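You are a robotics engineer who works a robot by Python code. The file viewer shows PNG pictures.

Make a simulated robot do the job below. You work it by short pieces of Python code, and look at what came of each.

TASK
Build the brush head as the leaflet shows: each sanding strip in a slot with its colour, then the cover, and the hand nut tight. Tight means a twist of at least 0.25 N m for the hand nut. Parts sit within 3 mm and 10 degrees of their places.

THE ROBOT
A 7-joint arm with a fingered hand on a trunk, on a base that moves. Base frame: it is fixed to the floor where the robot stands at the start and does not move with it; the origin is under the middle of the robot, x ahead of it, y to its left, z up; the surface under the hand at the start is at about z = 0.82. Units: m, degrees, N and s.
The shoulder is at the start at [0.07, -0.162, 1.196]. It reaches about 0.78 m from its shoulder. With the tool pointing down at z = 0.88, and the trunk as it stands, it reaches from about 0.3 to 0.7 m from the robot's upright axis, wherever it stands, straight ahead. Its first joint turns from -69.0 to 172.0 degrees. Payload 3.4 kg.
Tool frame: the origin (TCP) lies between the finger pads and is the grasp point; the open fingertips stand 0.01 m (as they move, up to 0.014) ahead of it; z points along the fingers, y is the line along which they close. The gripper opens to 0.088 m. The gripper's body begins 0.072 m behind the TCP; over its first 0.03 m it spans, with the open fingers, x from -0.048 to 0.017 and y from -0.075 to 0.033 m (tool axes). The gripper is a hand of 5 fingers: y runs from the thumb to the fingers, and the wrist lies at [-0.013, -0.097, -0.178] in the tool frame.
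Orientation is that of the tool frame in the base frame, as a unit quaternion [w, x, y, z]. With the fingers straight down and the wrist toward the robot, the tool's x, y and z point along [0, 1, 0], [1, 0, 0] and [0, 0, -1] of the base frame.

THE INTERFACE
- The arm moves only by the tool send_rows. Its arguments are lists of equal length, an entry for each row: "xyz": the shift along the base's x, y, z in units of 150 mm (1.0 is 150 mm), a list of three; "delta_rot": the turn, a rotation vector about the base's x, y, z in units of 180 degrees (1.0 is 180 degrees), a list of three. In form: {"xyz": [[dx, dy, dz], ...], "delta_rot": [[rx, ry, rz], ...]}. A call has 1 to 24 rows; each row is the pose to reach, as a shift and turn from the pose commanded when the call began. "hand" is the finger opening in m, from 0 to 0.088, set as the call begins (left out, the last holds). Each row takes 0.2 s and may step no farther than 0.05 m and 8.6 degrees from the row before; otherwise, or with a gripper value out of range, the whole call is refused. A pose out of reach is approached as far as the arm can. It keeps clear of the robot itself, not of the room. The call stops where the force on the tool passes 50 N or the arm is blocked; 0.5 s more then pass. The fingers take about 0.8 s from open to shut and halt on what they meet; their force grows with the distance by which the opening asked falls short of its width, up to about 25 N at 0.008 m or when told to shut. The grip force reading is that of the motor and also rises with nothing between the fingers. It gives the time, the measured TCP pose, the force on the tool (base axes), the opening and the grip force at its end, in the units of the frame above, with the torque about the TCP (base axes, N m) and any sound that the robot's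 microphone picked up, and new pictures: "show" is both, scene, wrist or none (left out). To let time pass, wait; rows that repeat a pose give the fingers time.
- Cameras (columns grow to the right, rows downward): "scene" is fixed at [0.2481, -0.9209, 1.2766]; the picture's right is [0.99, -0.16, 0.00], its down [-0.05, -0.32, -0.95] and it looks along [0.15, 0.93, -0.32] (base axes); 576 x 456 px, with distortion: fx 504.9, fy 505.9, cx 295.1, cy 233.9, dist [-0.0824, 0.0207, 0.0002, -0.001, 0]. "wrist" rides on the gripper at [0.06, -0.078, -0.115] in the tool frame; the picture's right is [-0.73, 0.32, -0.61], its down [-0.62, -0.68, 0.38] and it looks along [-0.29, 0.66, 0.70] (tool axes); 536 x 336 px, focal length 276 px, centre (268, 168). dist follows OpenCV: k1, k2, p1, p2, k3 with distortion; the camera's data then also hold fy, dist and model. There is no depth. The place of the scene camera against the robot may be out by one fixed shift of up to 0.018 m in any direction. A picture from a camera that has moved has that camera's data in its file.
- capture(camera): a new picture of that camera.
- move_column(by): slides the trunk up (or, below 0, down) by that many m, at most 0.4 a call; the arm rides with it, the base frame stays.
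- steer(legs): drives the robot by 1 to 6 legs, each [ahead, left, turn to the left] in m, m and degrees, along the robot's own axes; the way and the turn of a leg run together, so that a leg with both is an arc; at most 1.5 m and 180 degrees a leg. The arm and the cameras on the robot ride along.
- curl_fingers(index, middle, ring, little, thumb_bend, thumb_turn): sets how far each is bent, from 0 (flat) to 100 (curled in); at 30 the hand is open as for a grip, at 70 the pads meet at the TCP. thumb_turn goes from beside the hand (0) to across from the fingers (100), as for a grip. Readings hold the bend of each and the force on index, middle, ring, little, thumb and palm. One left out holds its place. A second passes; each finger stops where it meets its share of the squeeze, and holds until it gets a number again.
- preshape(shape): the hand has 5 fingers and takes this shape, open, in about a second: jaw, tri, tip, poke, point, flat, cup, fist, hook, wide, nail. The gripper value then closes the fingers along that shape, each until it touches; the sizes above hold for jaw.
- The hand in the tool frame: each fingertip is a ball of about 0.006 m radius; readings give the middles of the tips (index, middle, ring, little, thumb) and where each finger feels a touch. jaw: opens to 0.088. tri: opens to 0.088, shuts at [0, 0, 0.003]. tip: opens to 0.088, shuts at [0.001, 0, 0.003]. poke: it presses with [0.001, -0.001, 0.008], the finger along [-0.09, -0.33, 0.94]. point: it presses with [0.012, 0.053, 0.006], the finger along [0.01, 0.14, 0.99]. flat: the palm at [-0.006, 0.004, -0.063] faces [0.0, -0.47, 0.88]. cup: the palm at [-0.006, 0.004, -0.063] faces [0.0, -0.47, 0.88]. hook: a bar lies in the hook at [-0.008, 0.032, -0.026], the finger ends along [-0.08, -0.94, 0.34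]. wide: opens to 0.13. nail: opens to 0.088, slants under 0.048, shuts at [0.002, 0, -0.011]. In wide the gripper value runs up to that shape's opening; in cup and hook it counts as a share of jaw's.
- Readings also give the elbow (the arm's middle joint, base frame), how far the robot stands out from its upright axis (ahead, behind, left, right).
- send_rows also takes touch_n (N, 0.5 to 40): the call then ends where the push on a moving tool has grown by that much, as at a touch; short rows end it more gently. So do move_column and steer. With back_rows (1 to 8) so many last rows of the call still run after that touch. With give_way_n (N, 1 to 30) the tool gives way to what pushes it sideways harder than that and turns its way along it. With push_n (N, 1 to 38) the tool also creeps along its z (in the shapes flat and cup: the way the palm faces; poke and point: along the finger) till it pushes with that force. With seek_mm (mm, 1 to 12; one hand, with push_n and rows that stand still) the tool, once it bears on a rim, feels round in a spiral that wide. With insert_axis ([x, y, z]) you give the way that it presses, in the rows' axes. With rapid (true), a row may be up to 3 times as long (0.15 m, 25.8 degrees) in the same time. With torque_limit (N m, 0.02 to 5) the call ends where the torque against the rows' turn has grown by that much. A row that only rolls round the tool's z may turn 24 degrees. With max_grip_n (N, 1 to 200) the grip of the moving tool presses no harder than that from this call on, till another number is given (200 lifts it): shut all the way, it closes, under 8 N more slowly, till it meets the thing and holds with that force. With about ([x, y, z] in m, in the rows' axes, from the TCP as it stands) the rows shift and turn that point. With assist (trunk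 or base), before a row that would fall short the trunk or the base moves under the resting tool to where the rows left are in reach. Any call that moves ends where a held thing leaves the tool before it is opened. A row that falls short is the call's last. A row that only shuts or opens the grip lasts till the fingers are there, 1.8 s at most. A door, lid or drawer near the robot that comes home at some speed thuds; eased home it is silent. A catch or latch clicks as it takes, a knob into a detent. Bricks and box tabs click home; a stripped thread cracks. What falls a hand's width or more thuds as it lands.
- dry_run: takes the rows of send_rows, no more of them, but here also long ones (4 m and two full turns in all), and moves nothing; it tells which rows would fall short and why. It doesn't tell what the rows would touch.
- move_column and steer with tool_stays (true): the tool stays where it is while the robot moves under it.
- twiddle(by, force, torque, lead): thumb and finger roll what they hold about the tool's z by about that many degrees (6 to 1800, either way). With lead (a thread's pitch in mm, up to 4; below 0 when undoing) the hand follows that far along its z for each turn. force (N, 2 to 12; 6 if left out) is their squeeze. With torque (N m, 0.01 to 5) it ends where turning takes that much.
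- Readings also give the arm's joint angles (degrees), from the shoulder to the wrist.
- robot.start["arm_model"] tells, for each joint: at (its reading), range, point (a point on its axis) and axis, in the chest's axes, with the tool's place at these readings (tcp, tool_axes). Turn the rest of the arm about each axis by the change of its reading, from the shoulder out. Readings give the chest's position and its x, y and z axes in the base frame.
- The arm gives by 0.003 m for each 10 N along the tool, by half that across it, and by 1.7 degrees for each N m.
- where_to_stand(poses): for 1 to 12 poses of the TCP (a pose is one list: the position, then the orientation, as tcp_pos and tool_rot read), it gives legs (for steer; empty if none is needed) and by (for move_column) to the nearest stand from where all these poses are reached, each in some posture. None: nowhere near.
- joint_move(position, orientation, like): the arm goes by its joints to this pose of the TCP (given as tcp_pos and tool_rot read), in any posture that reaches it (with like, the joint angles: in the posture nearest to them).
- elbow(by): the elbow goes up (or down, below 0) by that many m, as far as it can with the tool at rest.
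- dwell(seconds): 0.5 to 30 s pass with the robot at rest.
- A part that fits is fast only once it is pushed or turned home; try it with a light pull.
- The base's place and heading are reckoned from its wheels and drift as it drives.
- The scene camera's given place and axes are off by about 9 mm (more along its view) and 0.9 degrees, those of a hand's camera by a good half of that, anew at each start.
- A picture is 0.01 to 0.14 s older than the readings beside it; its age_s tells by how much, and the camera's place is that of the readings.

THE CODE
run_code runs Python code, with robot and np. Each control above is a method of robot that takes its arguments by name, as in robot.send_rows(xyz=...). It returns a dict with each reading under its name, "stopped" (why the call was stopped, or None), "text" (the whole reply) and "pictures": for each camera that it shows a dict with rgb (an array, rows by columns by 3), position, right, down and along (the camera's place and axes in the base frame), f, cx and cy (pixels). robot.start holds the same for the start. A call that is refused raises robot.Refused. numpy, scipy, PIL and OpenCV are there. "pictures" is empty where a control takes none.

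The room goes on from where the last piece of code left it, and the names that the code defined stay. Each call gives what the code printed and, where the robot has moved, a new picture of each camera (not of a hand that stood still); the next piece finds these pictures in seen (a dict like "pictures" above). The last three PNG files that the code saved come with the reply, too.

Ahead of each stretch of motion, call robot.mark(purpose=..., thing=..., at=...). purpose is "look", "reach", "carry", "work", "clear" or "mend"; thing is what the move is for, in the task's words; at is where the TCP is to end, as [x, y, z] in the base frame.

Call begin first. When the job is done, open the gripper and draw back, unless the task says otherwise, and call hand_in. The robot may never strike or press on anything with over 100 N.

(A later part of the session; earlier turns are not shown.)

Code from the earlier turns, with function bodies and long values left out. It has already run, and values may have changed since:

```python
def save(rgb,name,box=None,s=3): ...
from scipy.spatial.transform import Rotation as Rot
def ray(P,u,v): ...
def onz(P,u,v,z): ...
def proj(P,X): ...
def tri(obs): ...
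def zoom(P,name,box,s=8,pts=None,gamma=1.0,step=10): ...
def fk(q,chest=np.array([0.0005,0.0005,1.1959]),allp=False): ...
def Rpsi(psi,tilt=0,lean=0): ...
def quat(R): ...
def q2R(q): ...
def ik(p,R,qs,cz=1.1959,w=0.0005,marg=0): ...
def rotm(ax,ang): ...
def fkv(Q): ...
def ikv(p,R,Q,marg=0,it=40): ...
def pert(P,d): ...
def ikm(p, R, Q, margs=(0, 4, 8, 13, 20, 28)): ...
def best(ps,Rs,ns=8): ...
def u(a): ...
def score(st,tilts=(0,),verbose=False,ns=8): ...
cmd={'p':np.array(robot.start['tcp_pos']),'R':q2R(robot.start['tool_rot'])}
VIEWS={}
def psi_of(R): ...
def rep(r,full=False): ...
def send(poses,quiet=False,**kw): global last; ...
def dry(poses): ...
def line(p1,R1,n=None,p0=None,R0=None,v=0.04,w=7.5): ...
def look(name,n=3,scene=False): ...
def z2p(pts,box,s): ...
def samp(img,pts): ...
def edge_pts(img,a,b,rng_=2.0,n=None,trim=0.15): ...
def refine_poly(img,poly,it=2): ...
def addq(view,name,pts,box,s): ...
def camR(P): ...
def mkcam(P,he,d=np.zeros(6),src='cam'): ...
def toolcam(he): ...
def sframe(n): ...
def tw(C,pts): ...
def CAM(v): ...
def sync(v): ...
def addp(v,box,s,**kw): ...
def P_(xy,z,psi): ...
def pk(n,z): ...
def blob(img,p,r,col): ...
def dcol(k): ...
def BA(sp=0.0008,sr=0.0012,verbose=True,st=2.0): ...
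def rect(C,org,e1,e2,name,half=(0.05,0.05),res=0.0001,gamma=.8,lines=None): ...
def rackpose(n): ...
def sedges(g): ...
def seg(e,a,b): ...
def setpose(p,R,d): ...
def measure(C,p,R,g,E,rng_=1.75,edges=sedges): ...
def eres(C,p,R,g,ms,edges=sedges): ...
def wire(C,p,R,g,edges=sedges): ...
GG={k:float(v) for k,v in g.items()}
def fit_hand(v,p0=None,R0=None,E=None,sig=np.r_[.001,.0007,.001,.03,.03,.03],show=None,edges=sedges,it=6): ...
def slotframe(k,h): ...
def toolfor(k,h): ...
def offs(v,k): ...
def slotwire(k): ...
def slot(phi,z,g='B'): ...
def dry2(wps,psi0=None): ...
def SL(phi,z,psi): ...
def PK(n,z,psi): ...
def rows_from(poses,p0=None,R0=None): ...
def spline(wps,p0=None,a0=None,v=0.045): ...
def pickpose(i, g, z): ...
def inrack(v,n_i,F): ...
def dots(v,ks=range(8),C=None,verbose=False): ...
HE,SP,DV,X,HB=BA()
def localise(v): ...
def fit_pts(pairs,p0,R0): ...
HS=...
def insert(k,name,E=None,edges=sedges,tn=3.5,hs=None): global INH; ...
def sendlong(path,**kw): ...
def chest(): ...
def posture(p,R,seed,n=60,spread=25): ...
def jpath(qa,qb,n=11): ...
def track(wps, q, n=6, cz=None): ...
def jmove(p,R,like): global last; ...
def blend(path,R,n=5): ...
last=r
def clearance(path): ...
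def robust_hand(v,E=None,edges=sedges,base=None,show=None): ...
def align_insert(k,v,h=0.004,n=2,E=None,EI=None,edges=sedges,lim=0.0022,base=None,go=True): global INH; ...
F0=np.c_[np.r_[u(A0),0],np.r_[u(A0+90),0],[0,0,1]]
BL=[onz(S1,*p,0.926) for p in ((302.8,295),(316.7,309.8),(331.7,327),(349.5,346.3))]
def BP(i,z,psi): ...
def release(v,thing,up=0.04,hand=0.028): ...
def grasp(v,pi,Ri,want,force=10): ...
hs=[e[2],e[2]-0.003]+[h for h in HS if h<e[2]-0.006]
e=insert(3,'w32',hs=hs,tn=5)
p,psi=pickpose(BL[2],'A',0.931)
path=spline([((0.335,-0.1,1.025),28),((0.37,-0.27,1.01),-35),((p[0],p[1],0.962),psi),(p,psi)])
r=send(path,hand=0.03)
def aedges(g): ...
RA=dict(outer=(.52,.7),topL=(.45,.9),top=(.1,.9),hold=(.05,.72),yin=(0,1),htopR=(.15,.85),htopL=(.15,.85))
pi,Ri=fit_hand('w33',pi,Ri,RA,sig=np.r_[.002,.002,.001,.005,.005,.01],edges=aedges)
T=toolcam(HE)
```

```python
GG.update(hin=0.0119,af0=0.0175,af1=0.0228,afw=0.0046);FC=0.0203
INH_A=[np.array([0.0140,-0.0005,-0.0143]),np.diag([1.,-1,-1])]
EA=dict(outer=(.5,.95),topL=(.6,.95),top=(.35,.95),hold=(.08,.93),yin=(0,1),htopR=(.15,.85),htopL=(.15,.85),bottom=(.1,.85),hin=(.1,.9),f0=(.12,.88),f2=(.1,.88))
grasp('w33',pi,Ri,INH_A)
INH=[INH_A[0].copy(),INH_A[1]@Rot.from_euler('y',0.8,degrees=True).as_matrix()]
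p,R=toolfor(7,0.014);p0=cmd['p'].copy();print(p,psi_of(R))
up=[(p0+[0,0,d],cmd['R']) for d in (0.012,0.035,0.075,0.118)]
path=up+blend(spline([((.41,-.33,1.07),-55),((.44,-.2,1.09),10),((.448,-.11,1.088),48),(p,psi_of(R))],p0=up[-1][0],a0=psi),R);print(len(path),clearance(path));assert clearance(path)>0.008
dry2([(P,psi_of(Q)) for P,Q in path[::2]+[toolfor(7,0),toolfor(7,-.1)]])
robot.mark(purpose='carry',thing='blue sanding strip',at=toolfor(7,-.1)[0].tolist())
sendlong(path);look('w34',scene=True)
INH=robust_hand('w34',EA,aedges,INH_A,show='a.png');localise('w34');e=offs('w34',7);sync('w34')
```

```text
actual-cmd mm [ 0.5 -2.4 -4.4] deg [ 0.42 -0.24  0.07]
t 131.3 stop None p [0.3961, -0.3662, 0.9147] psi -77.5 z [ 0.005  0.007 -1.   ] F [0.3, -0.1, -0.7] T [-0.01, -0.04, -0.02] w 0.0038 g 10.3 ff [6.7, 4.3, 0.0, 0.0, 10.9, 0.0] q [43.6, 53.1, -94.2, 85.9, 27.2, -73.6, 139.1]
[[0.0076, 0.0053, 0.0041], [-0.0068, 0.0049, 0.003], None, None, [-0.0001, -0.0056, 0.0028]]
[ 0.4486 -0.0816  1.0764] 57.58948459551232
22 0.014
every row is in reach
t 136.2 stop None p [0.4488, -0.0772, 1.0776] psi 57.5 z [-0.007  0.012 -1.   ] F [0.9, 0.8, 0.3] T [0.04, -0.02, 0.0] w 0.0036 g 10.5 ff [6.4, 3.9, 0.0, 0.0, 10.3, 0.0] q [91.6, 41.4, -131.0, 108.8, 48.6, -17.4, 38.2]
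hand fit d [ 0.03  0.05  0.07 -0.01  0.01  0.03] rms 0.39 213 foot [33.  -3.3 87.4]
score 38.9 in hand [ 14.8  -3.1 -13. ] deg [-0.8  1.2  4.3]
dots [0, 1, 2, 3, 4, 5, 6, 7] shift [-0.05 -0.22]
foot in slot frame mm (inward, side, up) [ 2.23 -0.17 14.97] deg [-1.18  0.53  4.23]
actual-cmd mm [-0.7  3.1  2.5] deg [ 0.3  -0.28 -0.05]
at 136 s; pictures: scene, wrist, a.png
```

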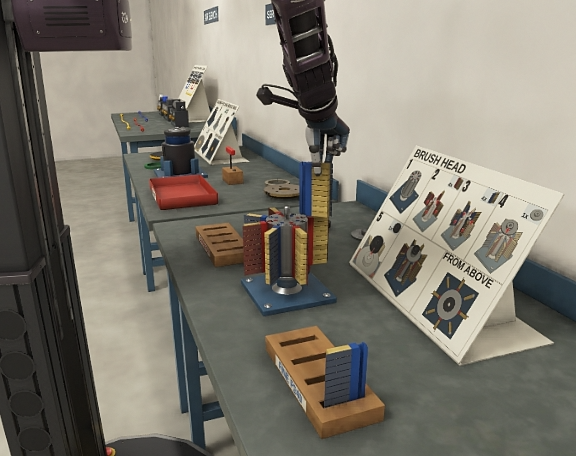

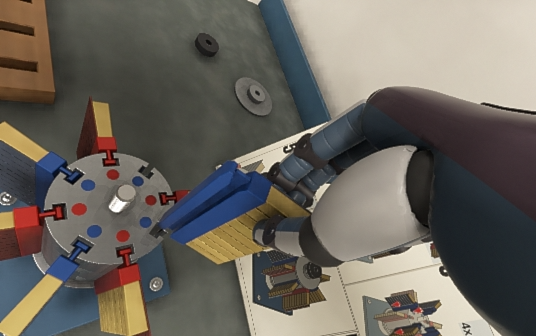

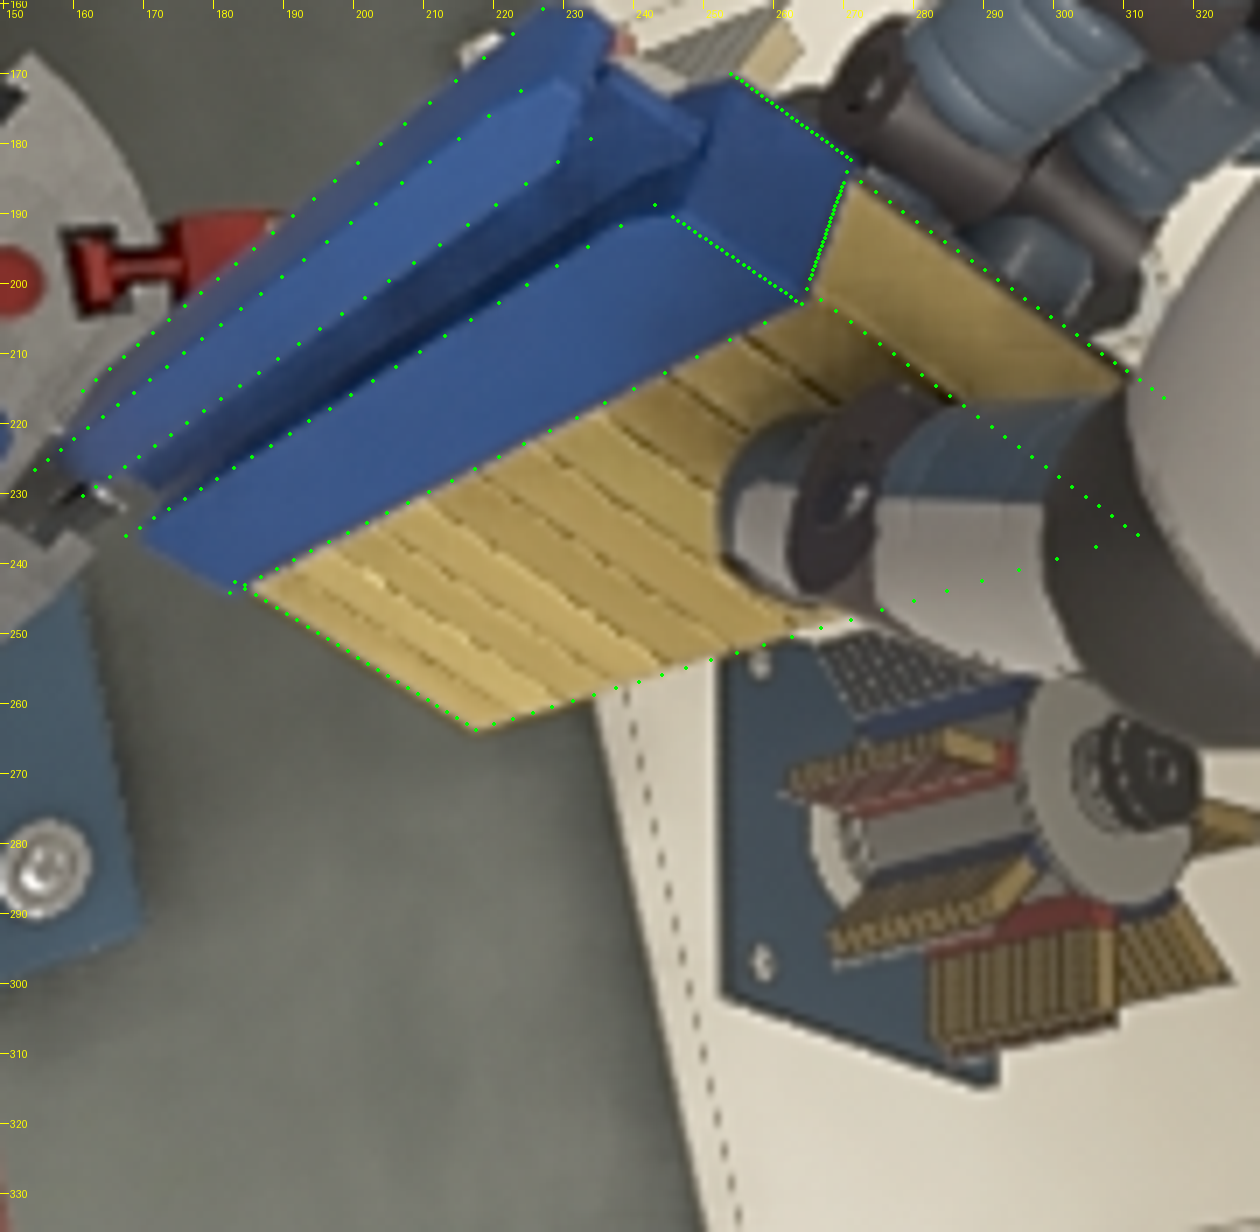

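```python
EAI=dict(outer=(.5,.95),topL=(.6,.95),top=(.35,.95),hold=(.08,.93),yin=(0,1),htopR=(.15,.85),htopL=(.15,.85),bottom=(.1,.85))
align_insert(7,'w35',h=0.005,n=3,E=EA,EI=EAI,edges=aedges,base=INH_A)
```

```text
t 137.2 stop None p [0.4499, -0.0819, 1.0681] psi 53.6 z [-0.028 -0.001 -1.   ] F [-0.2, 0.4, 0.3] T [-0.01, -0.03, 0.05] w 0.0036 g 9.9 ff [6.5, 4.0, 0.0, 0.1, 10.3, 0.0] q [88.6, 41.6, -128.4, 107.4, 47.5, -20.5, 41.2]
hand fit d [ 0.03  0.04  0.05 -0.01  0.01  0.03] rms 0.38 213 foot [33.  -3.7 87.2]
score 37.4 in hand [ 15.   -3.2 -13.2] deg [-0.6  1.3  4.6]
turned in hand by 0.4
dots [0, 1, 2, 3, 4, 5, 6, 7] shift [-1.25 -0.06]
foot in slot frame mm (inward, side, up) [-1.21  1.65  5.  ] deg [ 0.32 -0.07  0.65]
actual-cmd mm [ 0.8 -1.4 -0.3] deg [-0.11  0.23  0.32]
t 142.8 stop stopped in row 17: the force on the tool changed by as much as was asked; the commanded pose now lies on the row's line, as far along as the tool got p [0.4485, -0.08, 0.9625] psi 52.9 z [-0.023  0.008 -1.   ] F [-0.7, -0.5, 1.3] T [0.02, 0.0, 0.05] w 0.0042 g 10.0 ff [6.2, 4.5, 0.1, 0.1, 11.5, 0.1] q [68.3, 37.1, -120.3, 90.5, 36.0, -14.9, 41.9]
hand fit d [-1.3  -0.85 -2.17  0.68 -0.83  0.64] rms 0.31 89 foot [33.  -4.2 89.1]
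foot in slot frame mm (inward, side, up) [   1.44   -0.26 -101.39] deg [ 0.43 -0.95  0.68]
at 143 s; pictures: scene, wrist, c.png, a.png, b.png
```

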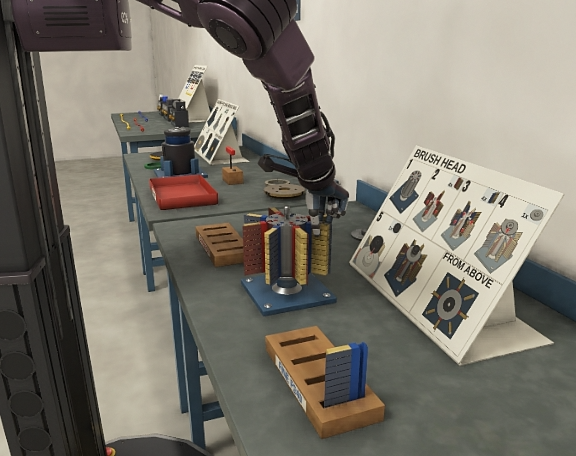

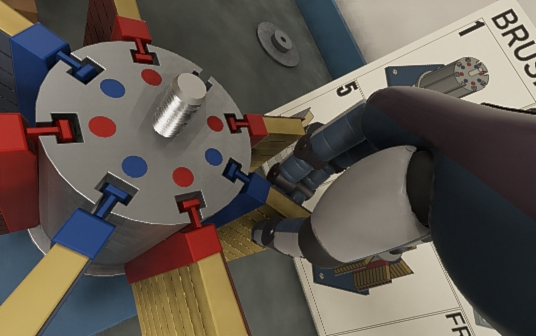

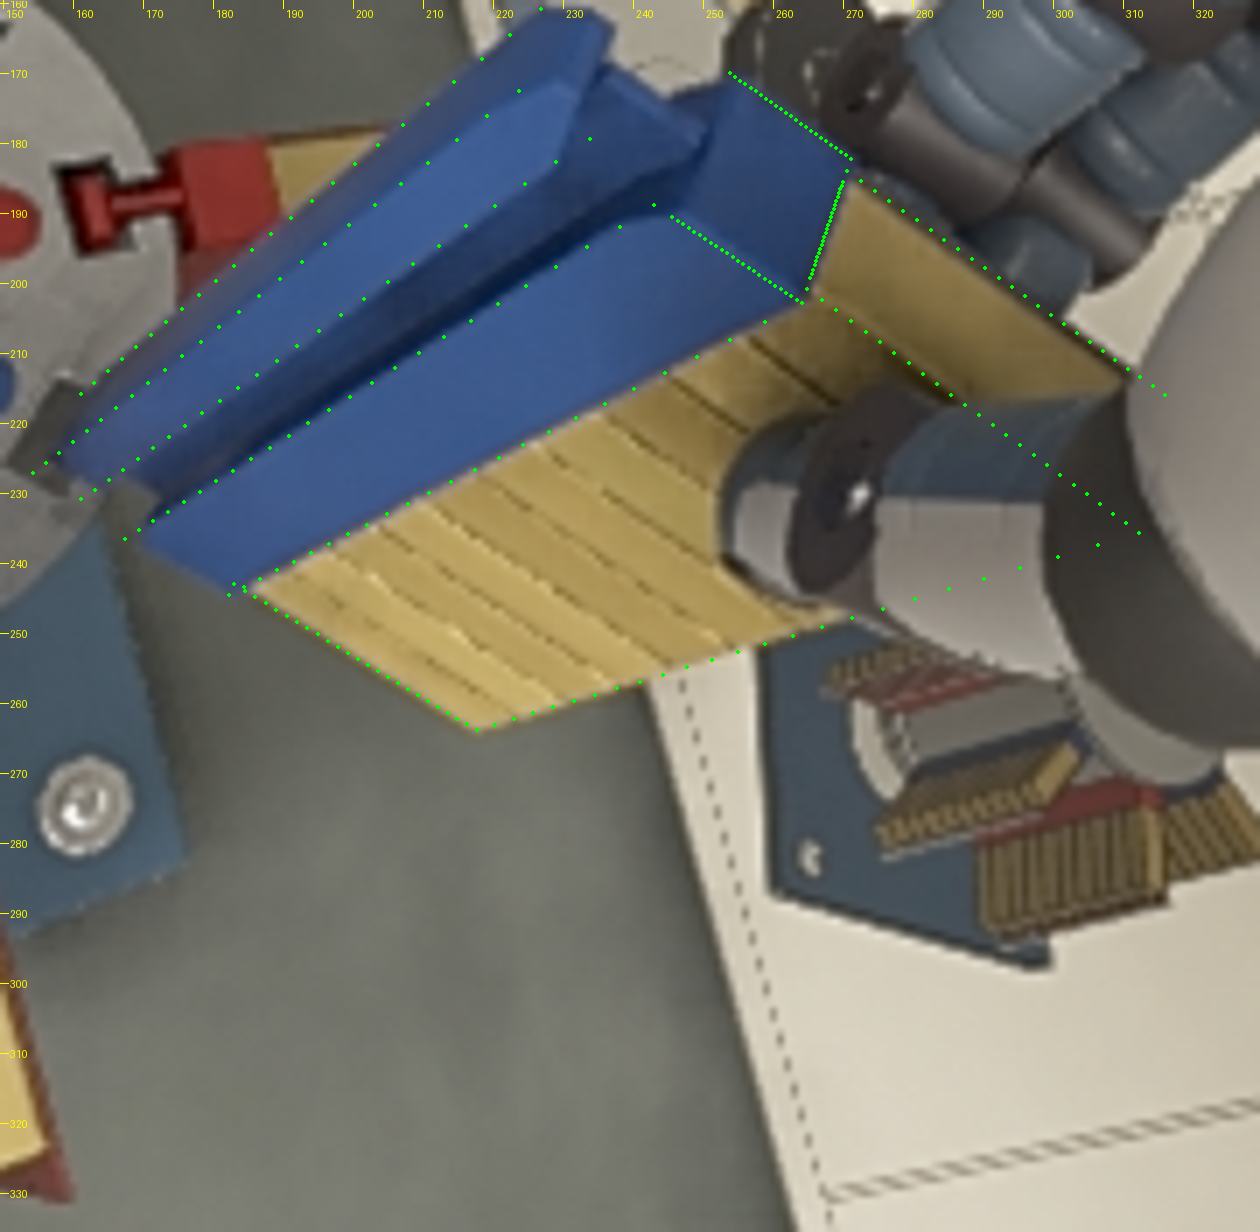

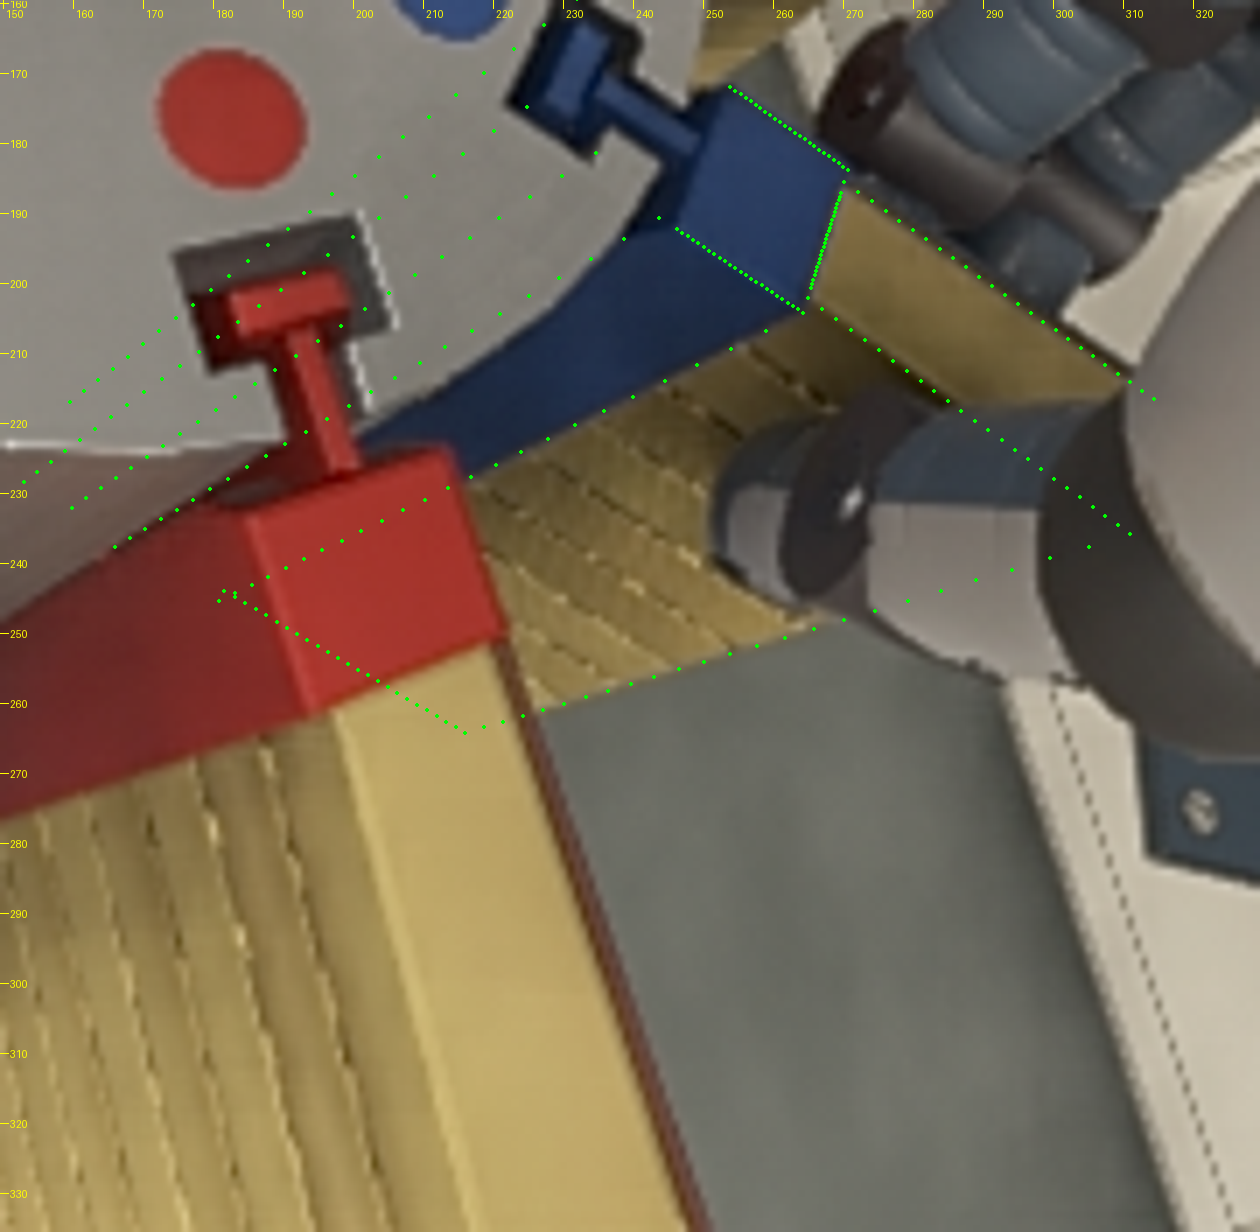

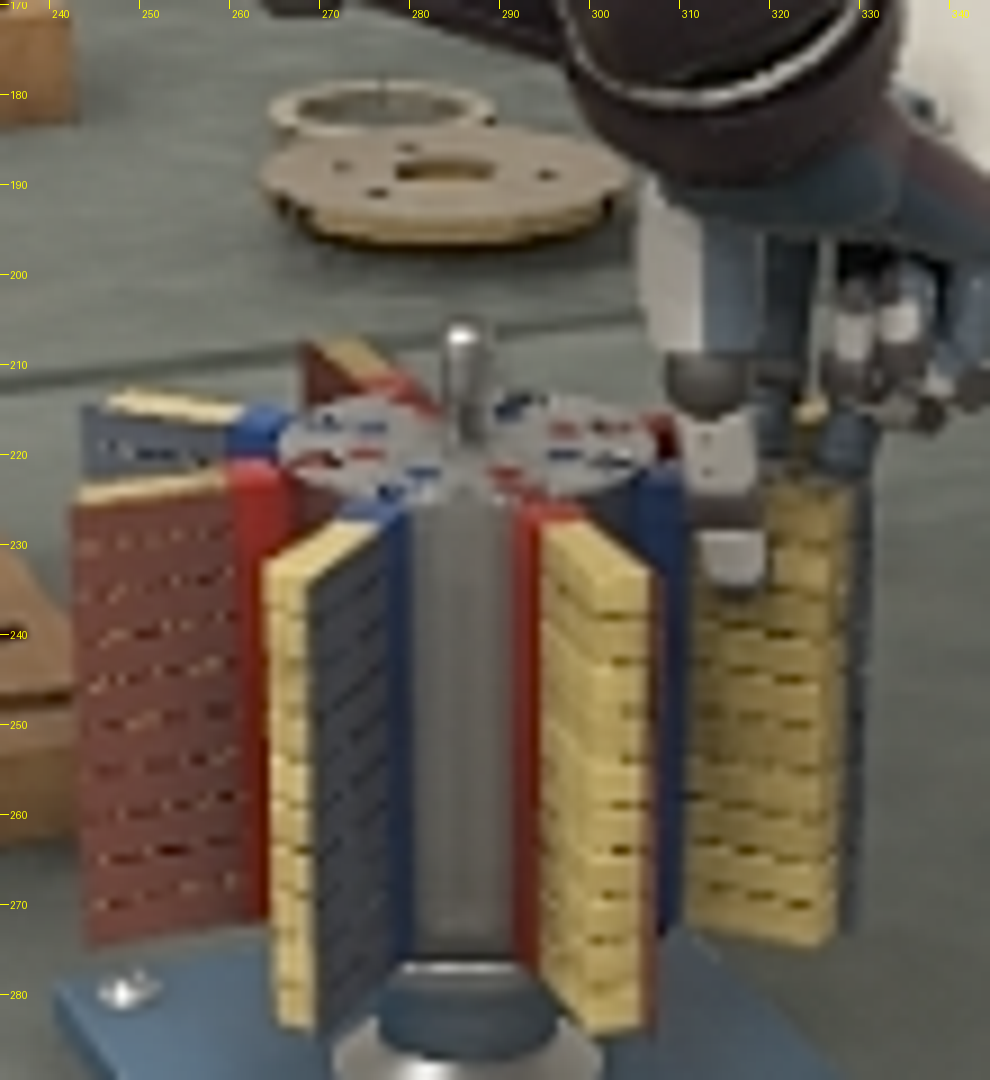

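```python
release('w35i','blue sanding strip',hand=0.026,up=0.045)
p,psi=pickpose(BL[3],'A',0.931)
robot.mark(purpose='reach',thing='blue sanding strip',at=[p[0],p[1],0.911])
path=spline([((0.44,-0.17,1.015),20),((0.42,-0.33,1.0),-42),((p[0],p[1],0.96),psi),(p,psi)]);print(len(path))
dry(path)
r=send(path,hand=0.032);print(r['elbow']);look('w36',scene=True)
pi,Ri=inrack('w36',BL[3],F0);print(pi)
pi,Ri=fit_hand('w36',pi,Ri,RA,sig=np.r_[.002,.002,.001,.005,.005,.01],edges=aedges,show='a.png');print(pi)
```

```text
actual-cmd mm [ 1.1 -0.   1.2] deg [0.04 0.1  0.1 ]
t 144.7 stop None p [0.4499, -0.08, 1.0103] psi 52.8 z [ 0.008 -0.003 -1.   ] F [0.1, 0.5, -0.4] T [0.02, 0.02, 0.01] w 0.0272 g 0.0 ff [0.1, 0.0, 0.0, 0.1, 0.1, 0.0] q [73.7, 41.2, -119.2, 100.3, 36.6, -21.4, 42.1]
18
every row is in reach
fingertips at the last pose, as now bent (base frame): [[0.419, -0.439, 0.928], [0.405, -0.442, 0.928], [0.386, -0.421, 0.979], [0.376, -0.422, 0.984], [0.403, -0.402, 0.929]]
t 149.4 stop None p [0.4076, -0.4211, 0.9319] psi -77.4 z [-0.01   0.001 -1.   ] F [-1.0, 0.5, 0.7] T [0.02, 0.03, 0.0] w 0.0325 g 0.1 ff [0.0, 0.0, 0.0, 0.0, 0.1, 0.0] q [40.6, 56.6, -85.4, 80.0, 28.6, -68.6, 128.3]
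[0.1962, -0.4032, 1.2906]
[ 0.0126 -0.0024  0.006 ]
hand fit d [-0.08 -1.08 -0.07 -0.06 -0.25 -0.49] rms 0.58 86 foot [ 34.   -0.7 105.8]
[ 0.0125 -0.0013  0.0061]
at 149 s; pictures: scene, wrist, a.png
```

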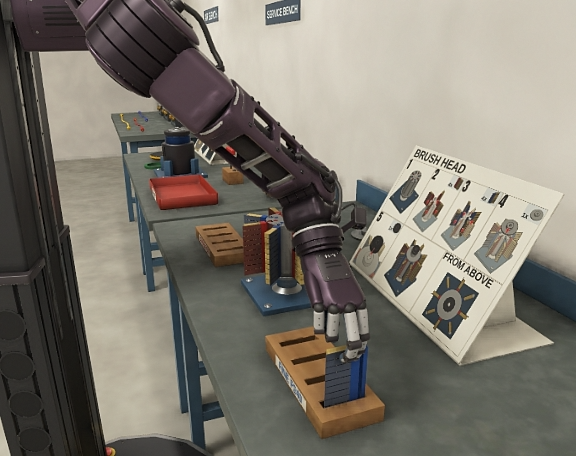

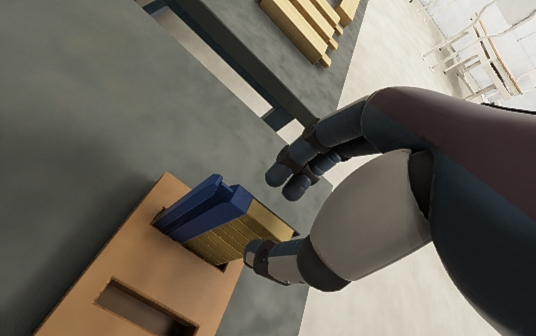

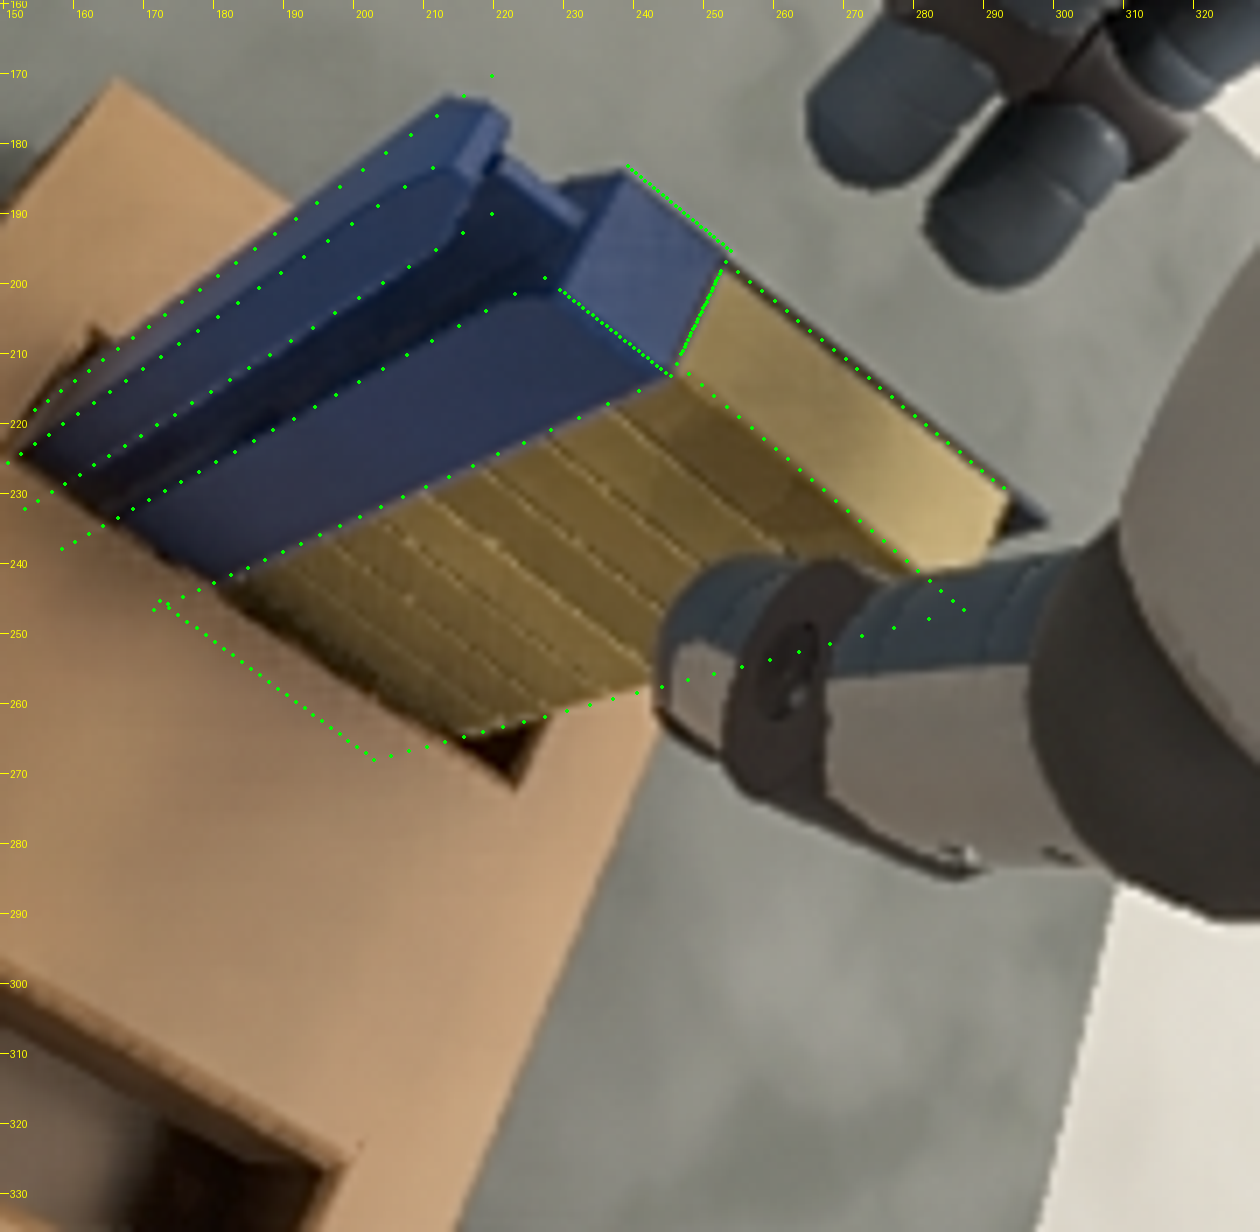

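```python
grasp('w36',pi,Ri,INH_A)
INH=[INH_A[0]+[0.0004,-0.001,0.0005],INH_A[1]@Rot.from_euler('yz',[1.0,2],degrees=True).as_matrix()]
p,R=toolfor(1,0.014);p0=cmd['p'].copy();print(p,psi_of(R))
up=[(p0+[0,0,d],cmd['R']) for d in (0.012,0.035,0.075)]
wps=[(p0+[.003,.012,.115],psi+4),((.425,-.33,1.075),-40),((.45,-.2,1.095),25),((.465,-.07,1.097),90),((.44,.003,1.09),135),(p,psi_of(R))]
path=up+blend(spline(wps,p0=up[-1][0],a0=psi),R);print(len(path),clearance(path));assert clearance(path)>0.008
dry2([(up[-1][0],psi)]+wps+[(p-[0,0,.11],psi_of(R))])
```

```text
actual-cmd mm [ 1.2 -0.8  1.3] deg [ 0.12  0.5  -0.11]
t 151.8 stop None p [0.4044, -0.4217, 0.9098] psi -77.4 z [-0.01   0.001 -1.   ] F [0.4, 0.4, 0.9] T [0.01, 0.01, -0.04] w 0.0086 g 10.1 ff [3.8, 3.5, 0.1, 0.0, 7.2, 0.0] q [38.6, 53.9, -85.5, 75.1, 27.4, -65.7, 129.0]
[[0.0078, 0.0044, 0.0032], [-0.0078, 0.0028, 0.0027], None, None, [-0.0002, -0.0085, 0.0017]]
[0.4271 0.0111 1.0769] 145.5897889578778
33 0.014
every row is in reach
at 152 s; pictures: scene, wrist
```

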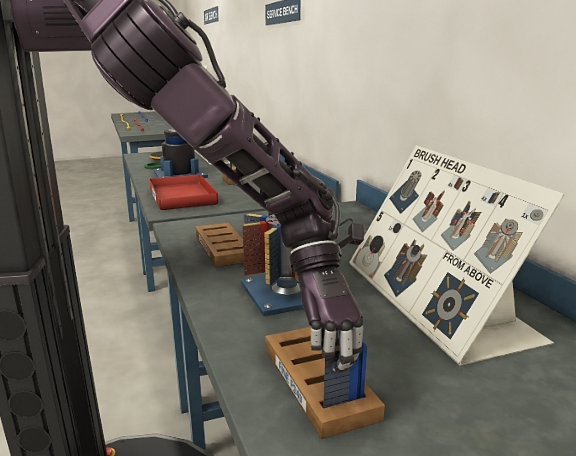

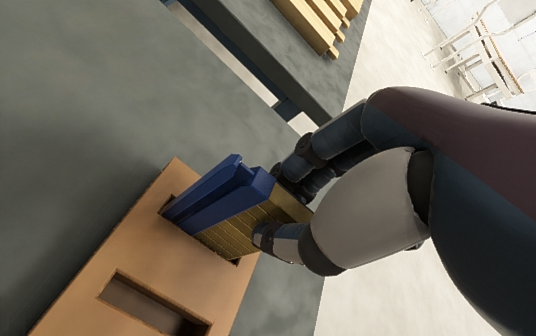

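```python
robot.mark(purpose='carry',thing='blue sanding strip',at=toolfor(1,-.1)[0].tolist())
sendlong(path);look('w37',scene=True)
INH=robust_hand('w37',EA,aedges,INH_A,show='a.png');localise('w37');e=offs('w37',1);sync('w37')
```

```text
t 156.2 stop None p [0.4463, -0.2154, 1.094] psi 17.4 z [ 0.     0.007 -1.   ] F [0.2, 0.5, -0.8] T [-0.02, 0.02, 0.01] w 0.0076 g 10.0 ff [4.6, 4.3, 0.0, 0.0, 9.0, 0.0] q [62.4, 68.1, -92.0, 118.7, 35.6, -44.5, 54.8]
t 160.1 stop None p [0.4274, 0.0131, 1.0761] psi 145.4 z [-0.014 -0.016 -1.   ] F [0.2, 0.3, -1.4] T [0.01, 0.02, -0.01] w 0.0076 g 9.4 ff [4.8, 4.2, 0.0, 0.0, 8.8, 0.1] q [74.9, 16.2, -102.5, 71.5, 120.0, -73.1, -99.3]
hand fit d [-0.07 -0.15 -0.16  0.03 -0.02 -0.1 ] rms 0.41 230 foot [33.6  1.3 87.2]
score 41.1 in hand [ 14.7   0.7 -13.1] deg [ 0.7  0.8 -5.2]
dots [0, 1, 2, 3, 4, 5, 6, 7] shift [-2.85 -0.34]
foot in slot frame mm (inward, side, up) [ 0.6  -5.91 13.81] deg [ 0.67 -0.41 -7.47]
actual-cmd mm [-1.7  1.3  0.4] deg [-0.09  0.18 -0.32]
at 160 s; pictures: scene, wrist, a.png
```

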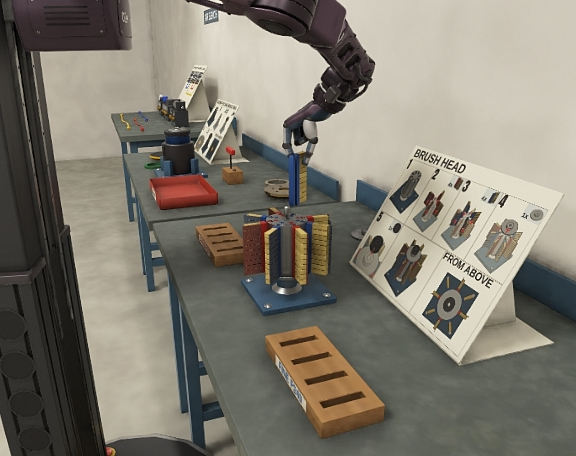

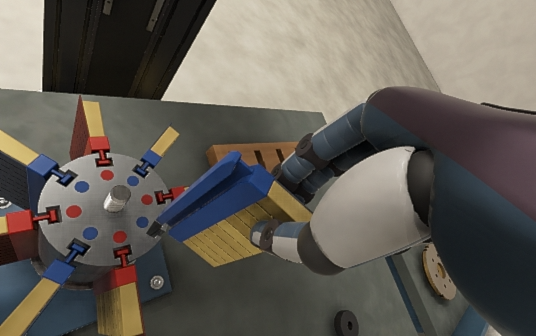

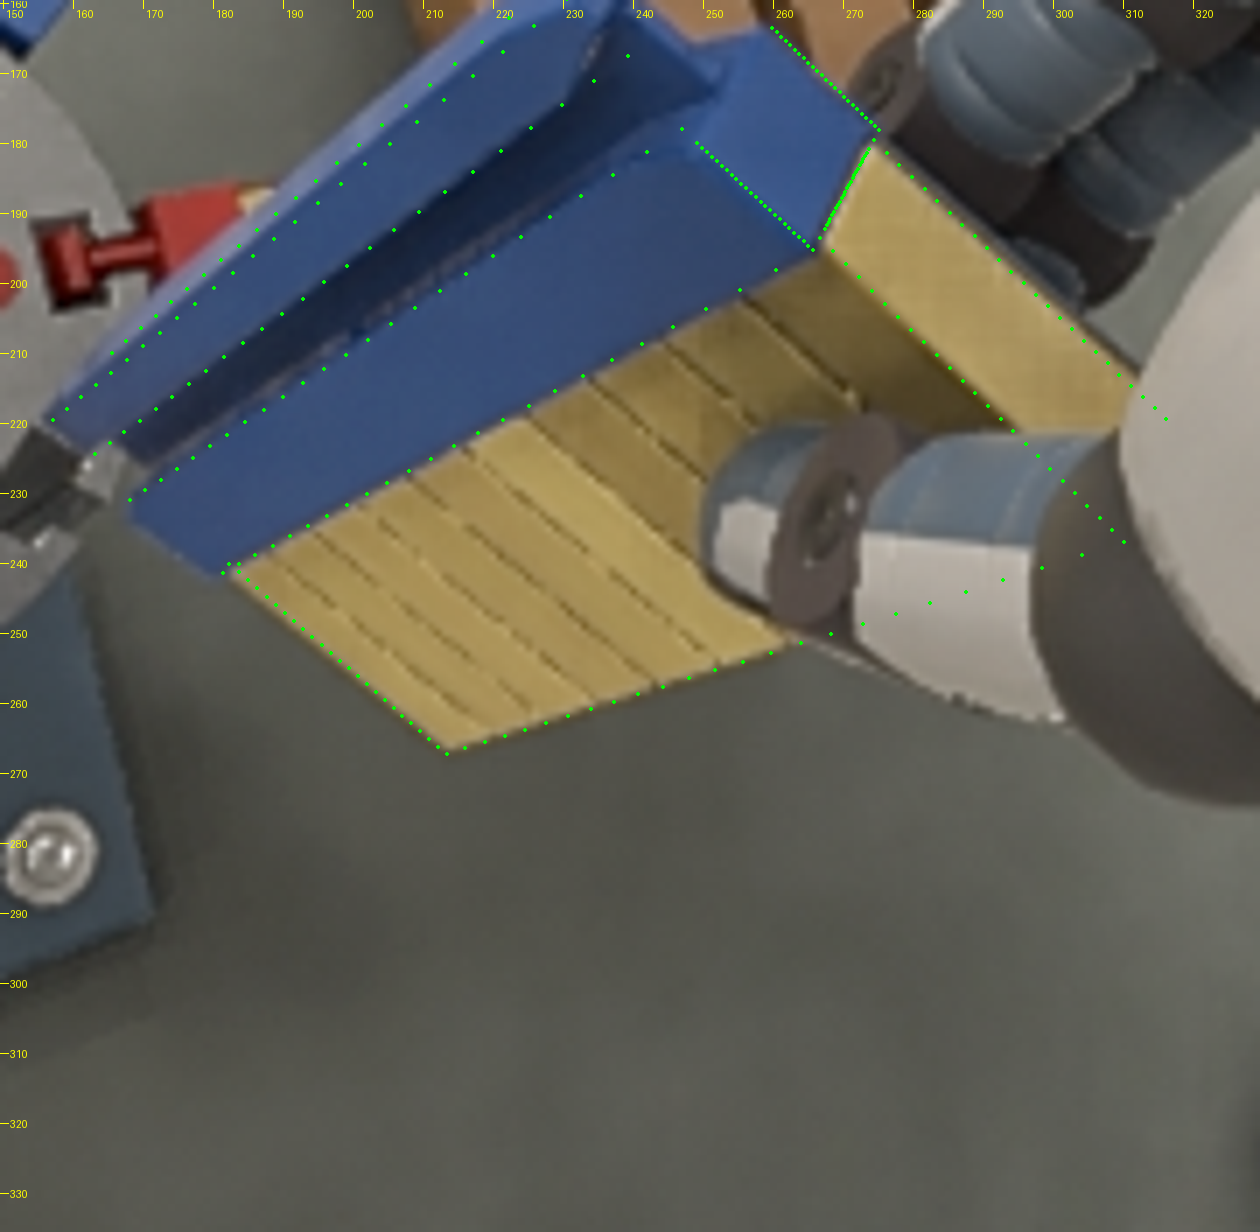

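```python
T=toolcam(HE);T['rgb']=VIEWS['w37']['rgb']
for E in (EA,{k:v for k,v in EA.items() if k!='f2'},{k:v for k,v in EA.items() if k not in('f2','hin','top')}):
    a=robust_hand('w37',E,aedges,INH_A)
    ms=measure(T,*a,GG,EA,2.5,aedges);print({k:round(float(eres(T,*a,GG,[(k,p)],aedges).mean()),2) for k,p in ms if len(p)})
T2=toolcam(HE);T2['rgb']=VIEWS['w35']['rgb'];b=robust_hand('w35',EA,aedges,INH_A);ms=measure(T2,*b,GG,EA,2.5,aedges);print({k:round(float(eres(T2,*b,GG,[(k,p)],aedges).mean()),2) for k,p in ms if len(p)})
zoom(T,'a.png',(150,140,290,260),10,gamma=.7,pts=wire(T,*a,GG,aedges))
```

```text
hand fit d [-0.07 -0.15 -0.17  0.03 -0.02 -0.12] rms 0.41 230 foot [33.6  1.3 87.2]
score 41.1 in hand [ 14.7   0.7 -13.1] deg [ 0.7  0.8 -5.1]
{'outer': 0.36, 'topL': -0.12, 'top': 0.6, 'hold': -0.45, 'yin': 0.11, 'htopR': -0.05, 'htopL': -0.44, 'bottom': -0.23, 'hin': 0.55, 'f0': 0.35, 'f2': -0.48}
hand fit d [ 0.03  0.08  0.09 -0.02  0.01  0.04] rms 0.22 194 foot [34.9 -1.  84.8]
score 41.2 in hand [ 15.9  -1.4 -15.4] deg [ 0.4  0.7 -3.2]
{'outer': 0.18, 'topL': -0.14, 'top': 0.1, 'hold': -0.3, 'yin': 0.03, 'htopR': 0.01, 'htopL': 0.15, 'bottom': 0.05, 'hin': 0.52, 'f0': -0.03, 'f2': 0.57}
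hand fit d [ 0.05  0.11  0.13 -0.02  0.01  0.08] rms 0.17 140 foot [35.  -1.5 84.5]
score 42.5 in hand [ 16.   -1.6 -15.8] deg [ 0.4  0.8 -2.7]
{'outer': 0.13, 'topL': -0.31, 'top': -0.15, 'hold': -0.14, 'yin': 0.1, 'htopR': 0.01, 'htopL': 0.21, 'bottom': 0.04, 'hin': 0.62, 'f0': 0.09, 'f2': 0.76}
hand fit d [ 0.04  0.05  0.07 -0.01  0.01  0.04] rms 0.38 213 foot [33.  -3.7 87.2]
score 37.4 in hand [ 15.   -3.2 -13.2] deg [-0.6  1.3  4.6]
{'outer': 0.07, 'topL': 0.22, 'top': -0.84, 'hold': -0.03, 'yin': -0.65, 'htopR': 0.27, 'htopL': 1.63, 'bottom': 0.08, 'hin': 0.25, 'f0': -0.46, 'f2': 0.32}
at 160 s; pictures: a.png
```

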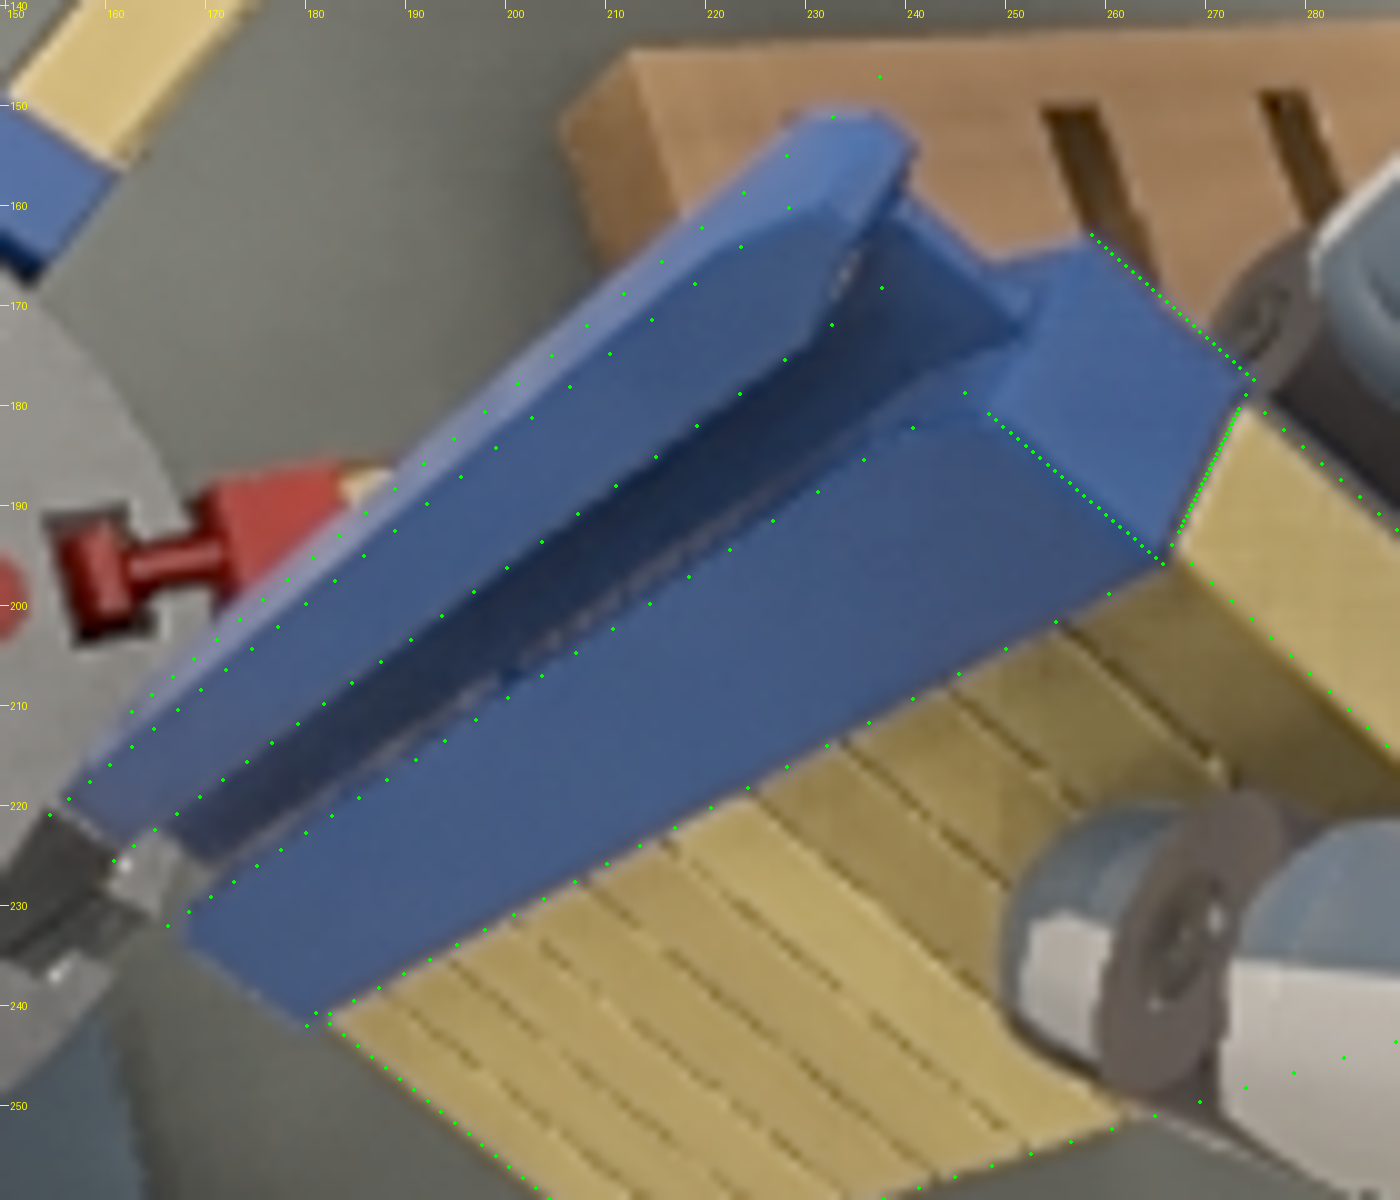

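```python
EA2={k:v for k,v in EA.items() if k!='f2'}
INH=robust_hand('w37',EA2,aedges,INH_A);offs('w37',1);print(last['touch'])
dry(line(*toolfor(1,0.005),n=3)+[toolfor(1,-.1)])
EAI=dict(outer=(.45,.75),topL=(.6,.95),top=(.35,.95),hold=(.08,.45),yin=(0,1),htopR=(.15,.85),htopL=(.15,.85))
align_insert(1,'w38',h=0.005,n=3,E=EA2,EI=EAI,edges=aedges,base=INH_A)
```

```text
hand fit d [ 0.04  0.08  0.09 -0.02  0.01  0.05] rms 0.22 194 foot [34.9 -1.  84.8]
score 41.2 in hand [ 15.9  -1.4 -15.4] deg [ 0.4  0.7 -3.2]
foot in slot frame mm (inward, side, up) [ 1.89 -3.72 16.21] deg [ 0.37 -0.44 -5.54]
[[0.007, 0.0032, 0.0035], [-0.0067, 0.0031, 0.0023], None, None, [0.0017, -0.0091, 0.0024]]
every row is in reach
fingertips at the last pose, as now bent (base frame): [[0.419, 0.011, 0.957], [0.425, 0.022, 0.957], [0.443, 0.03, 1.015], [0.448, 0.038, 1.019], [0.438, 0.006, 0.958]]
t 161.1 stop None p [0.4274, 0.012, 1.0659] psi 150.8 z [-0.017 -0.007 -1.   ] F [0.0, 0.1, -0.7] T [0.01, 0.02, 0.0] w 0.0065 g 9.7 ff [4.2, 4.9, 0.1, 0.0, 9.1, 0.0] q [77.0, 13.0, -108.7, 67.1, 125.5, -73.5, -107.9]
hand fit d [ 0.03  0.08  0.08 -0.02  0.    0.05] rms 0.24 197 foot [32.8 -3.8 85.8]
score 40.9 in hand [ 16.   -1.2 -14.9] deg [ 1.8  2.  -1.7]
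turned in hand by 2.5
dots [0, 1, 2, 3, 4, 5, 6, 7] shift [0.16 0.2 ]
foot in slot frame mm (inward, side, up) [-1.63  3.43  4.06] deg [1.17 1.33 1.72]
actual-cmd mm [ 0.4 -1.   0. ] deg [0.08 0.16 0.15]
at 161 s; pictures: scene, wrist, c.png
```

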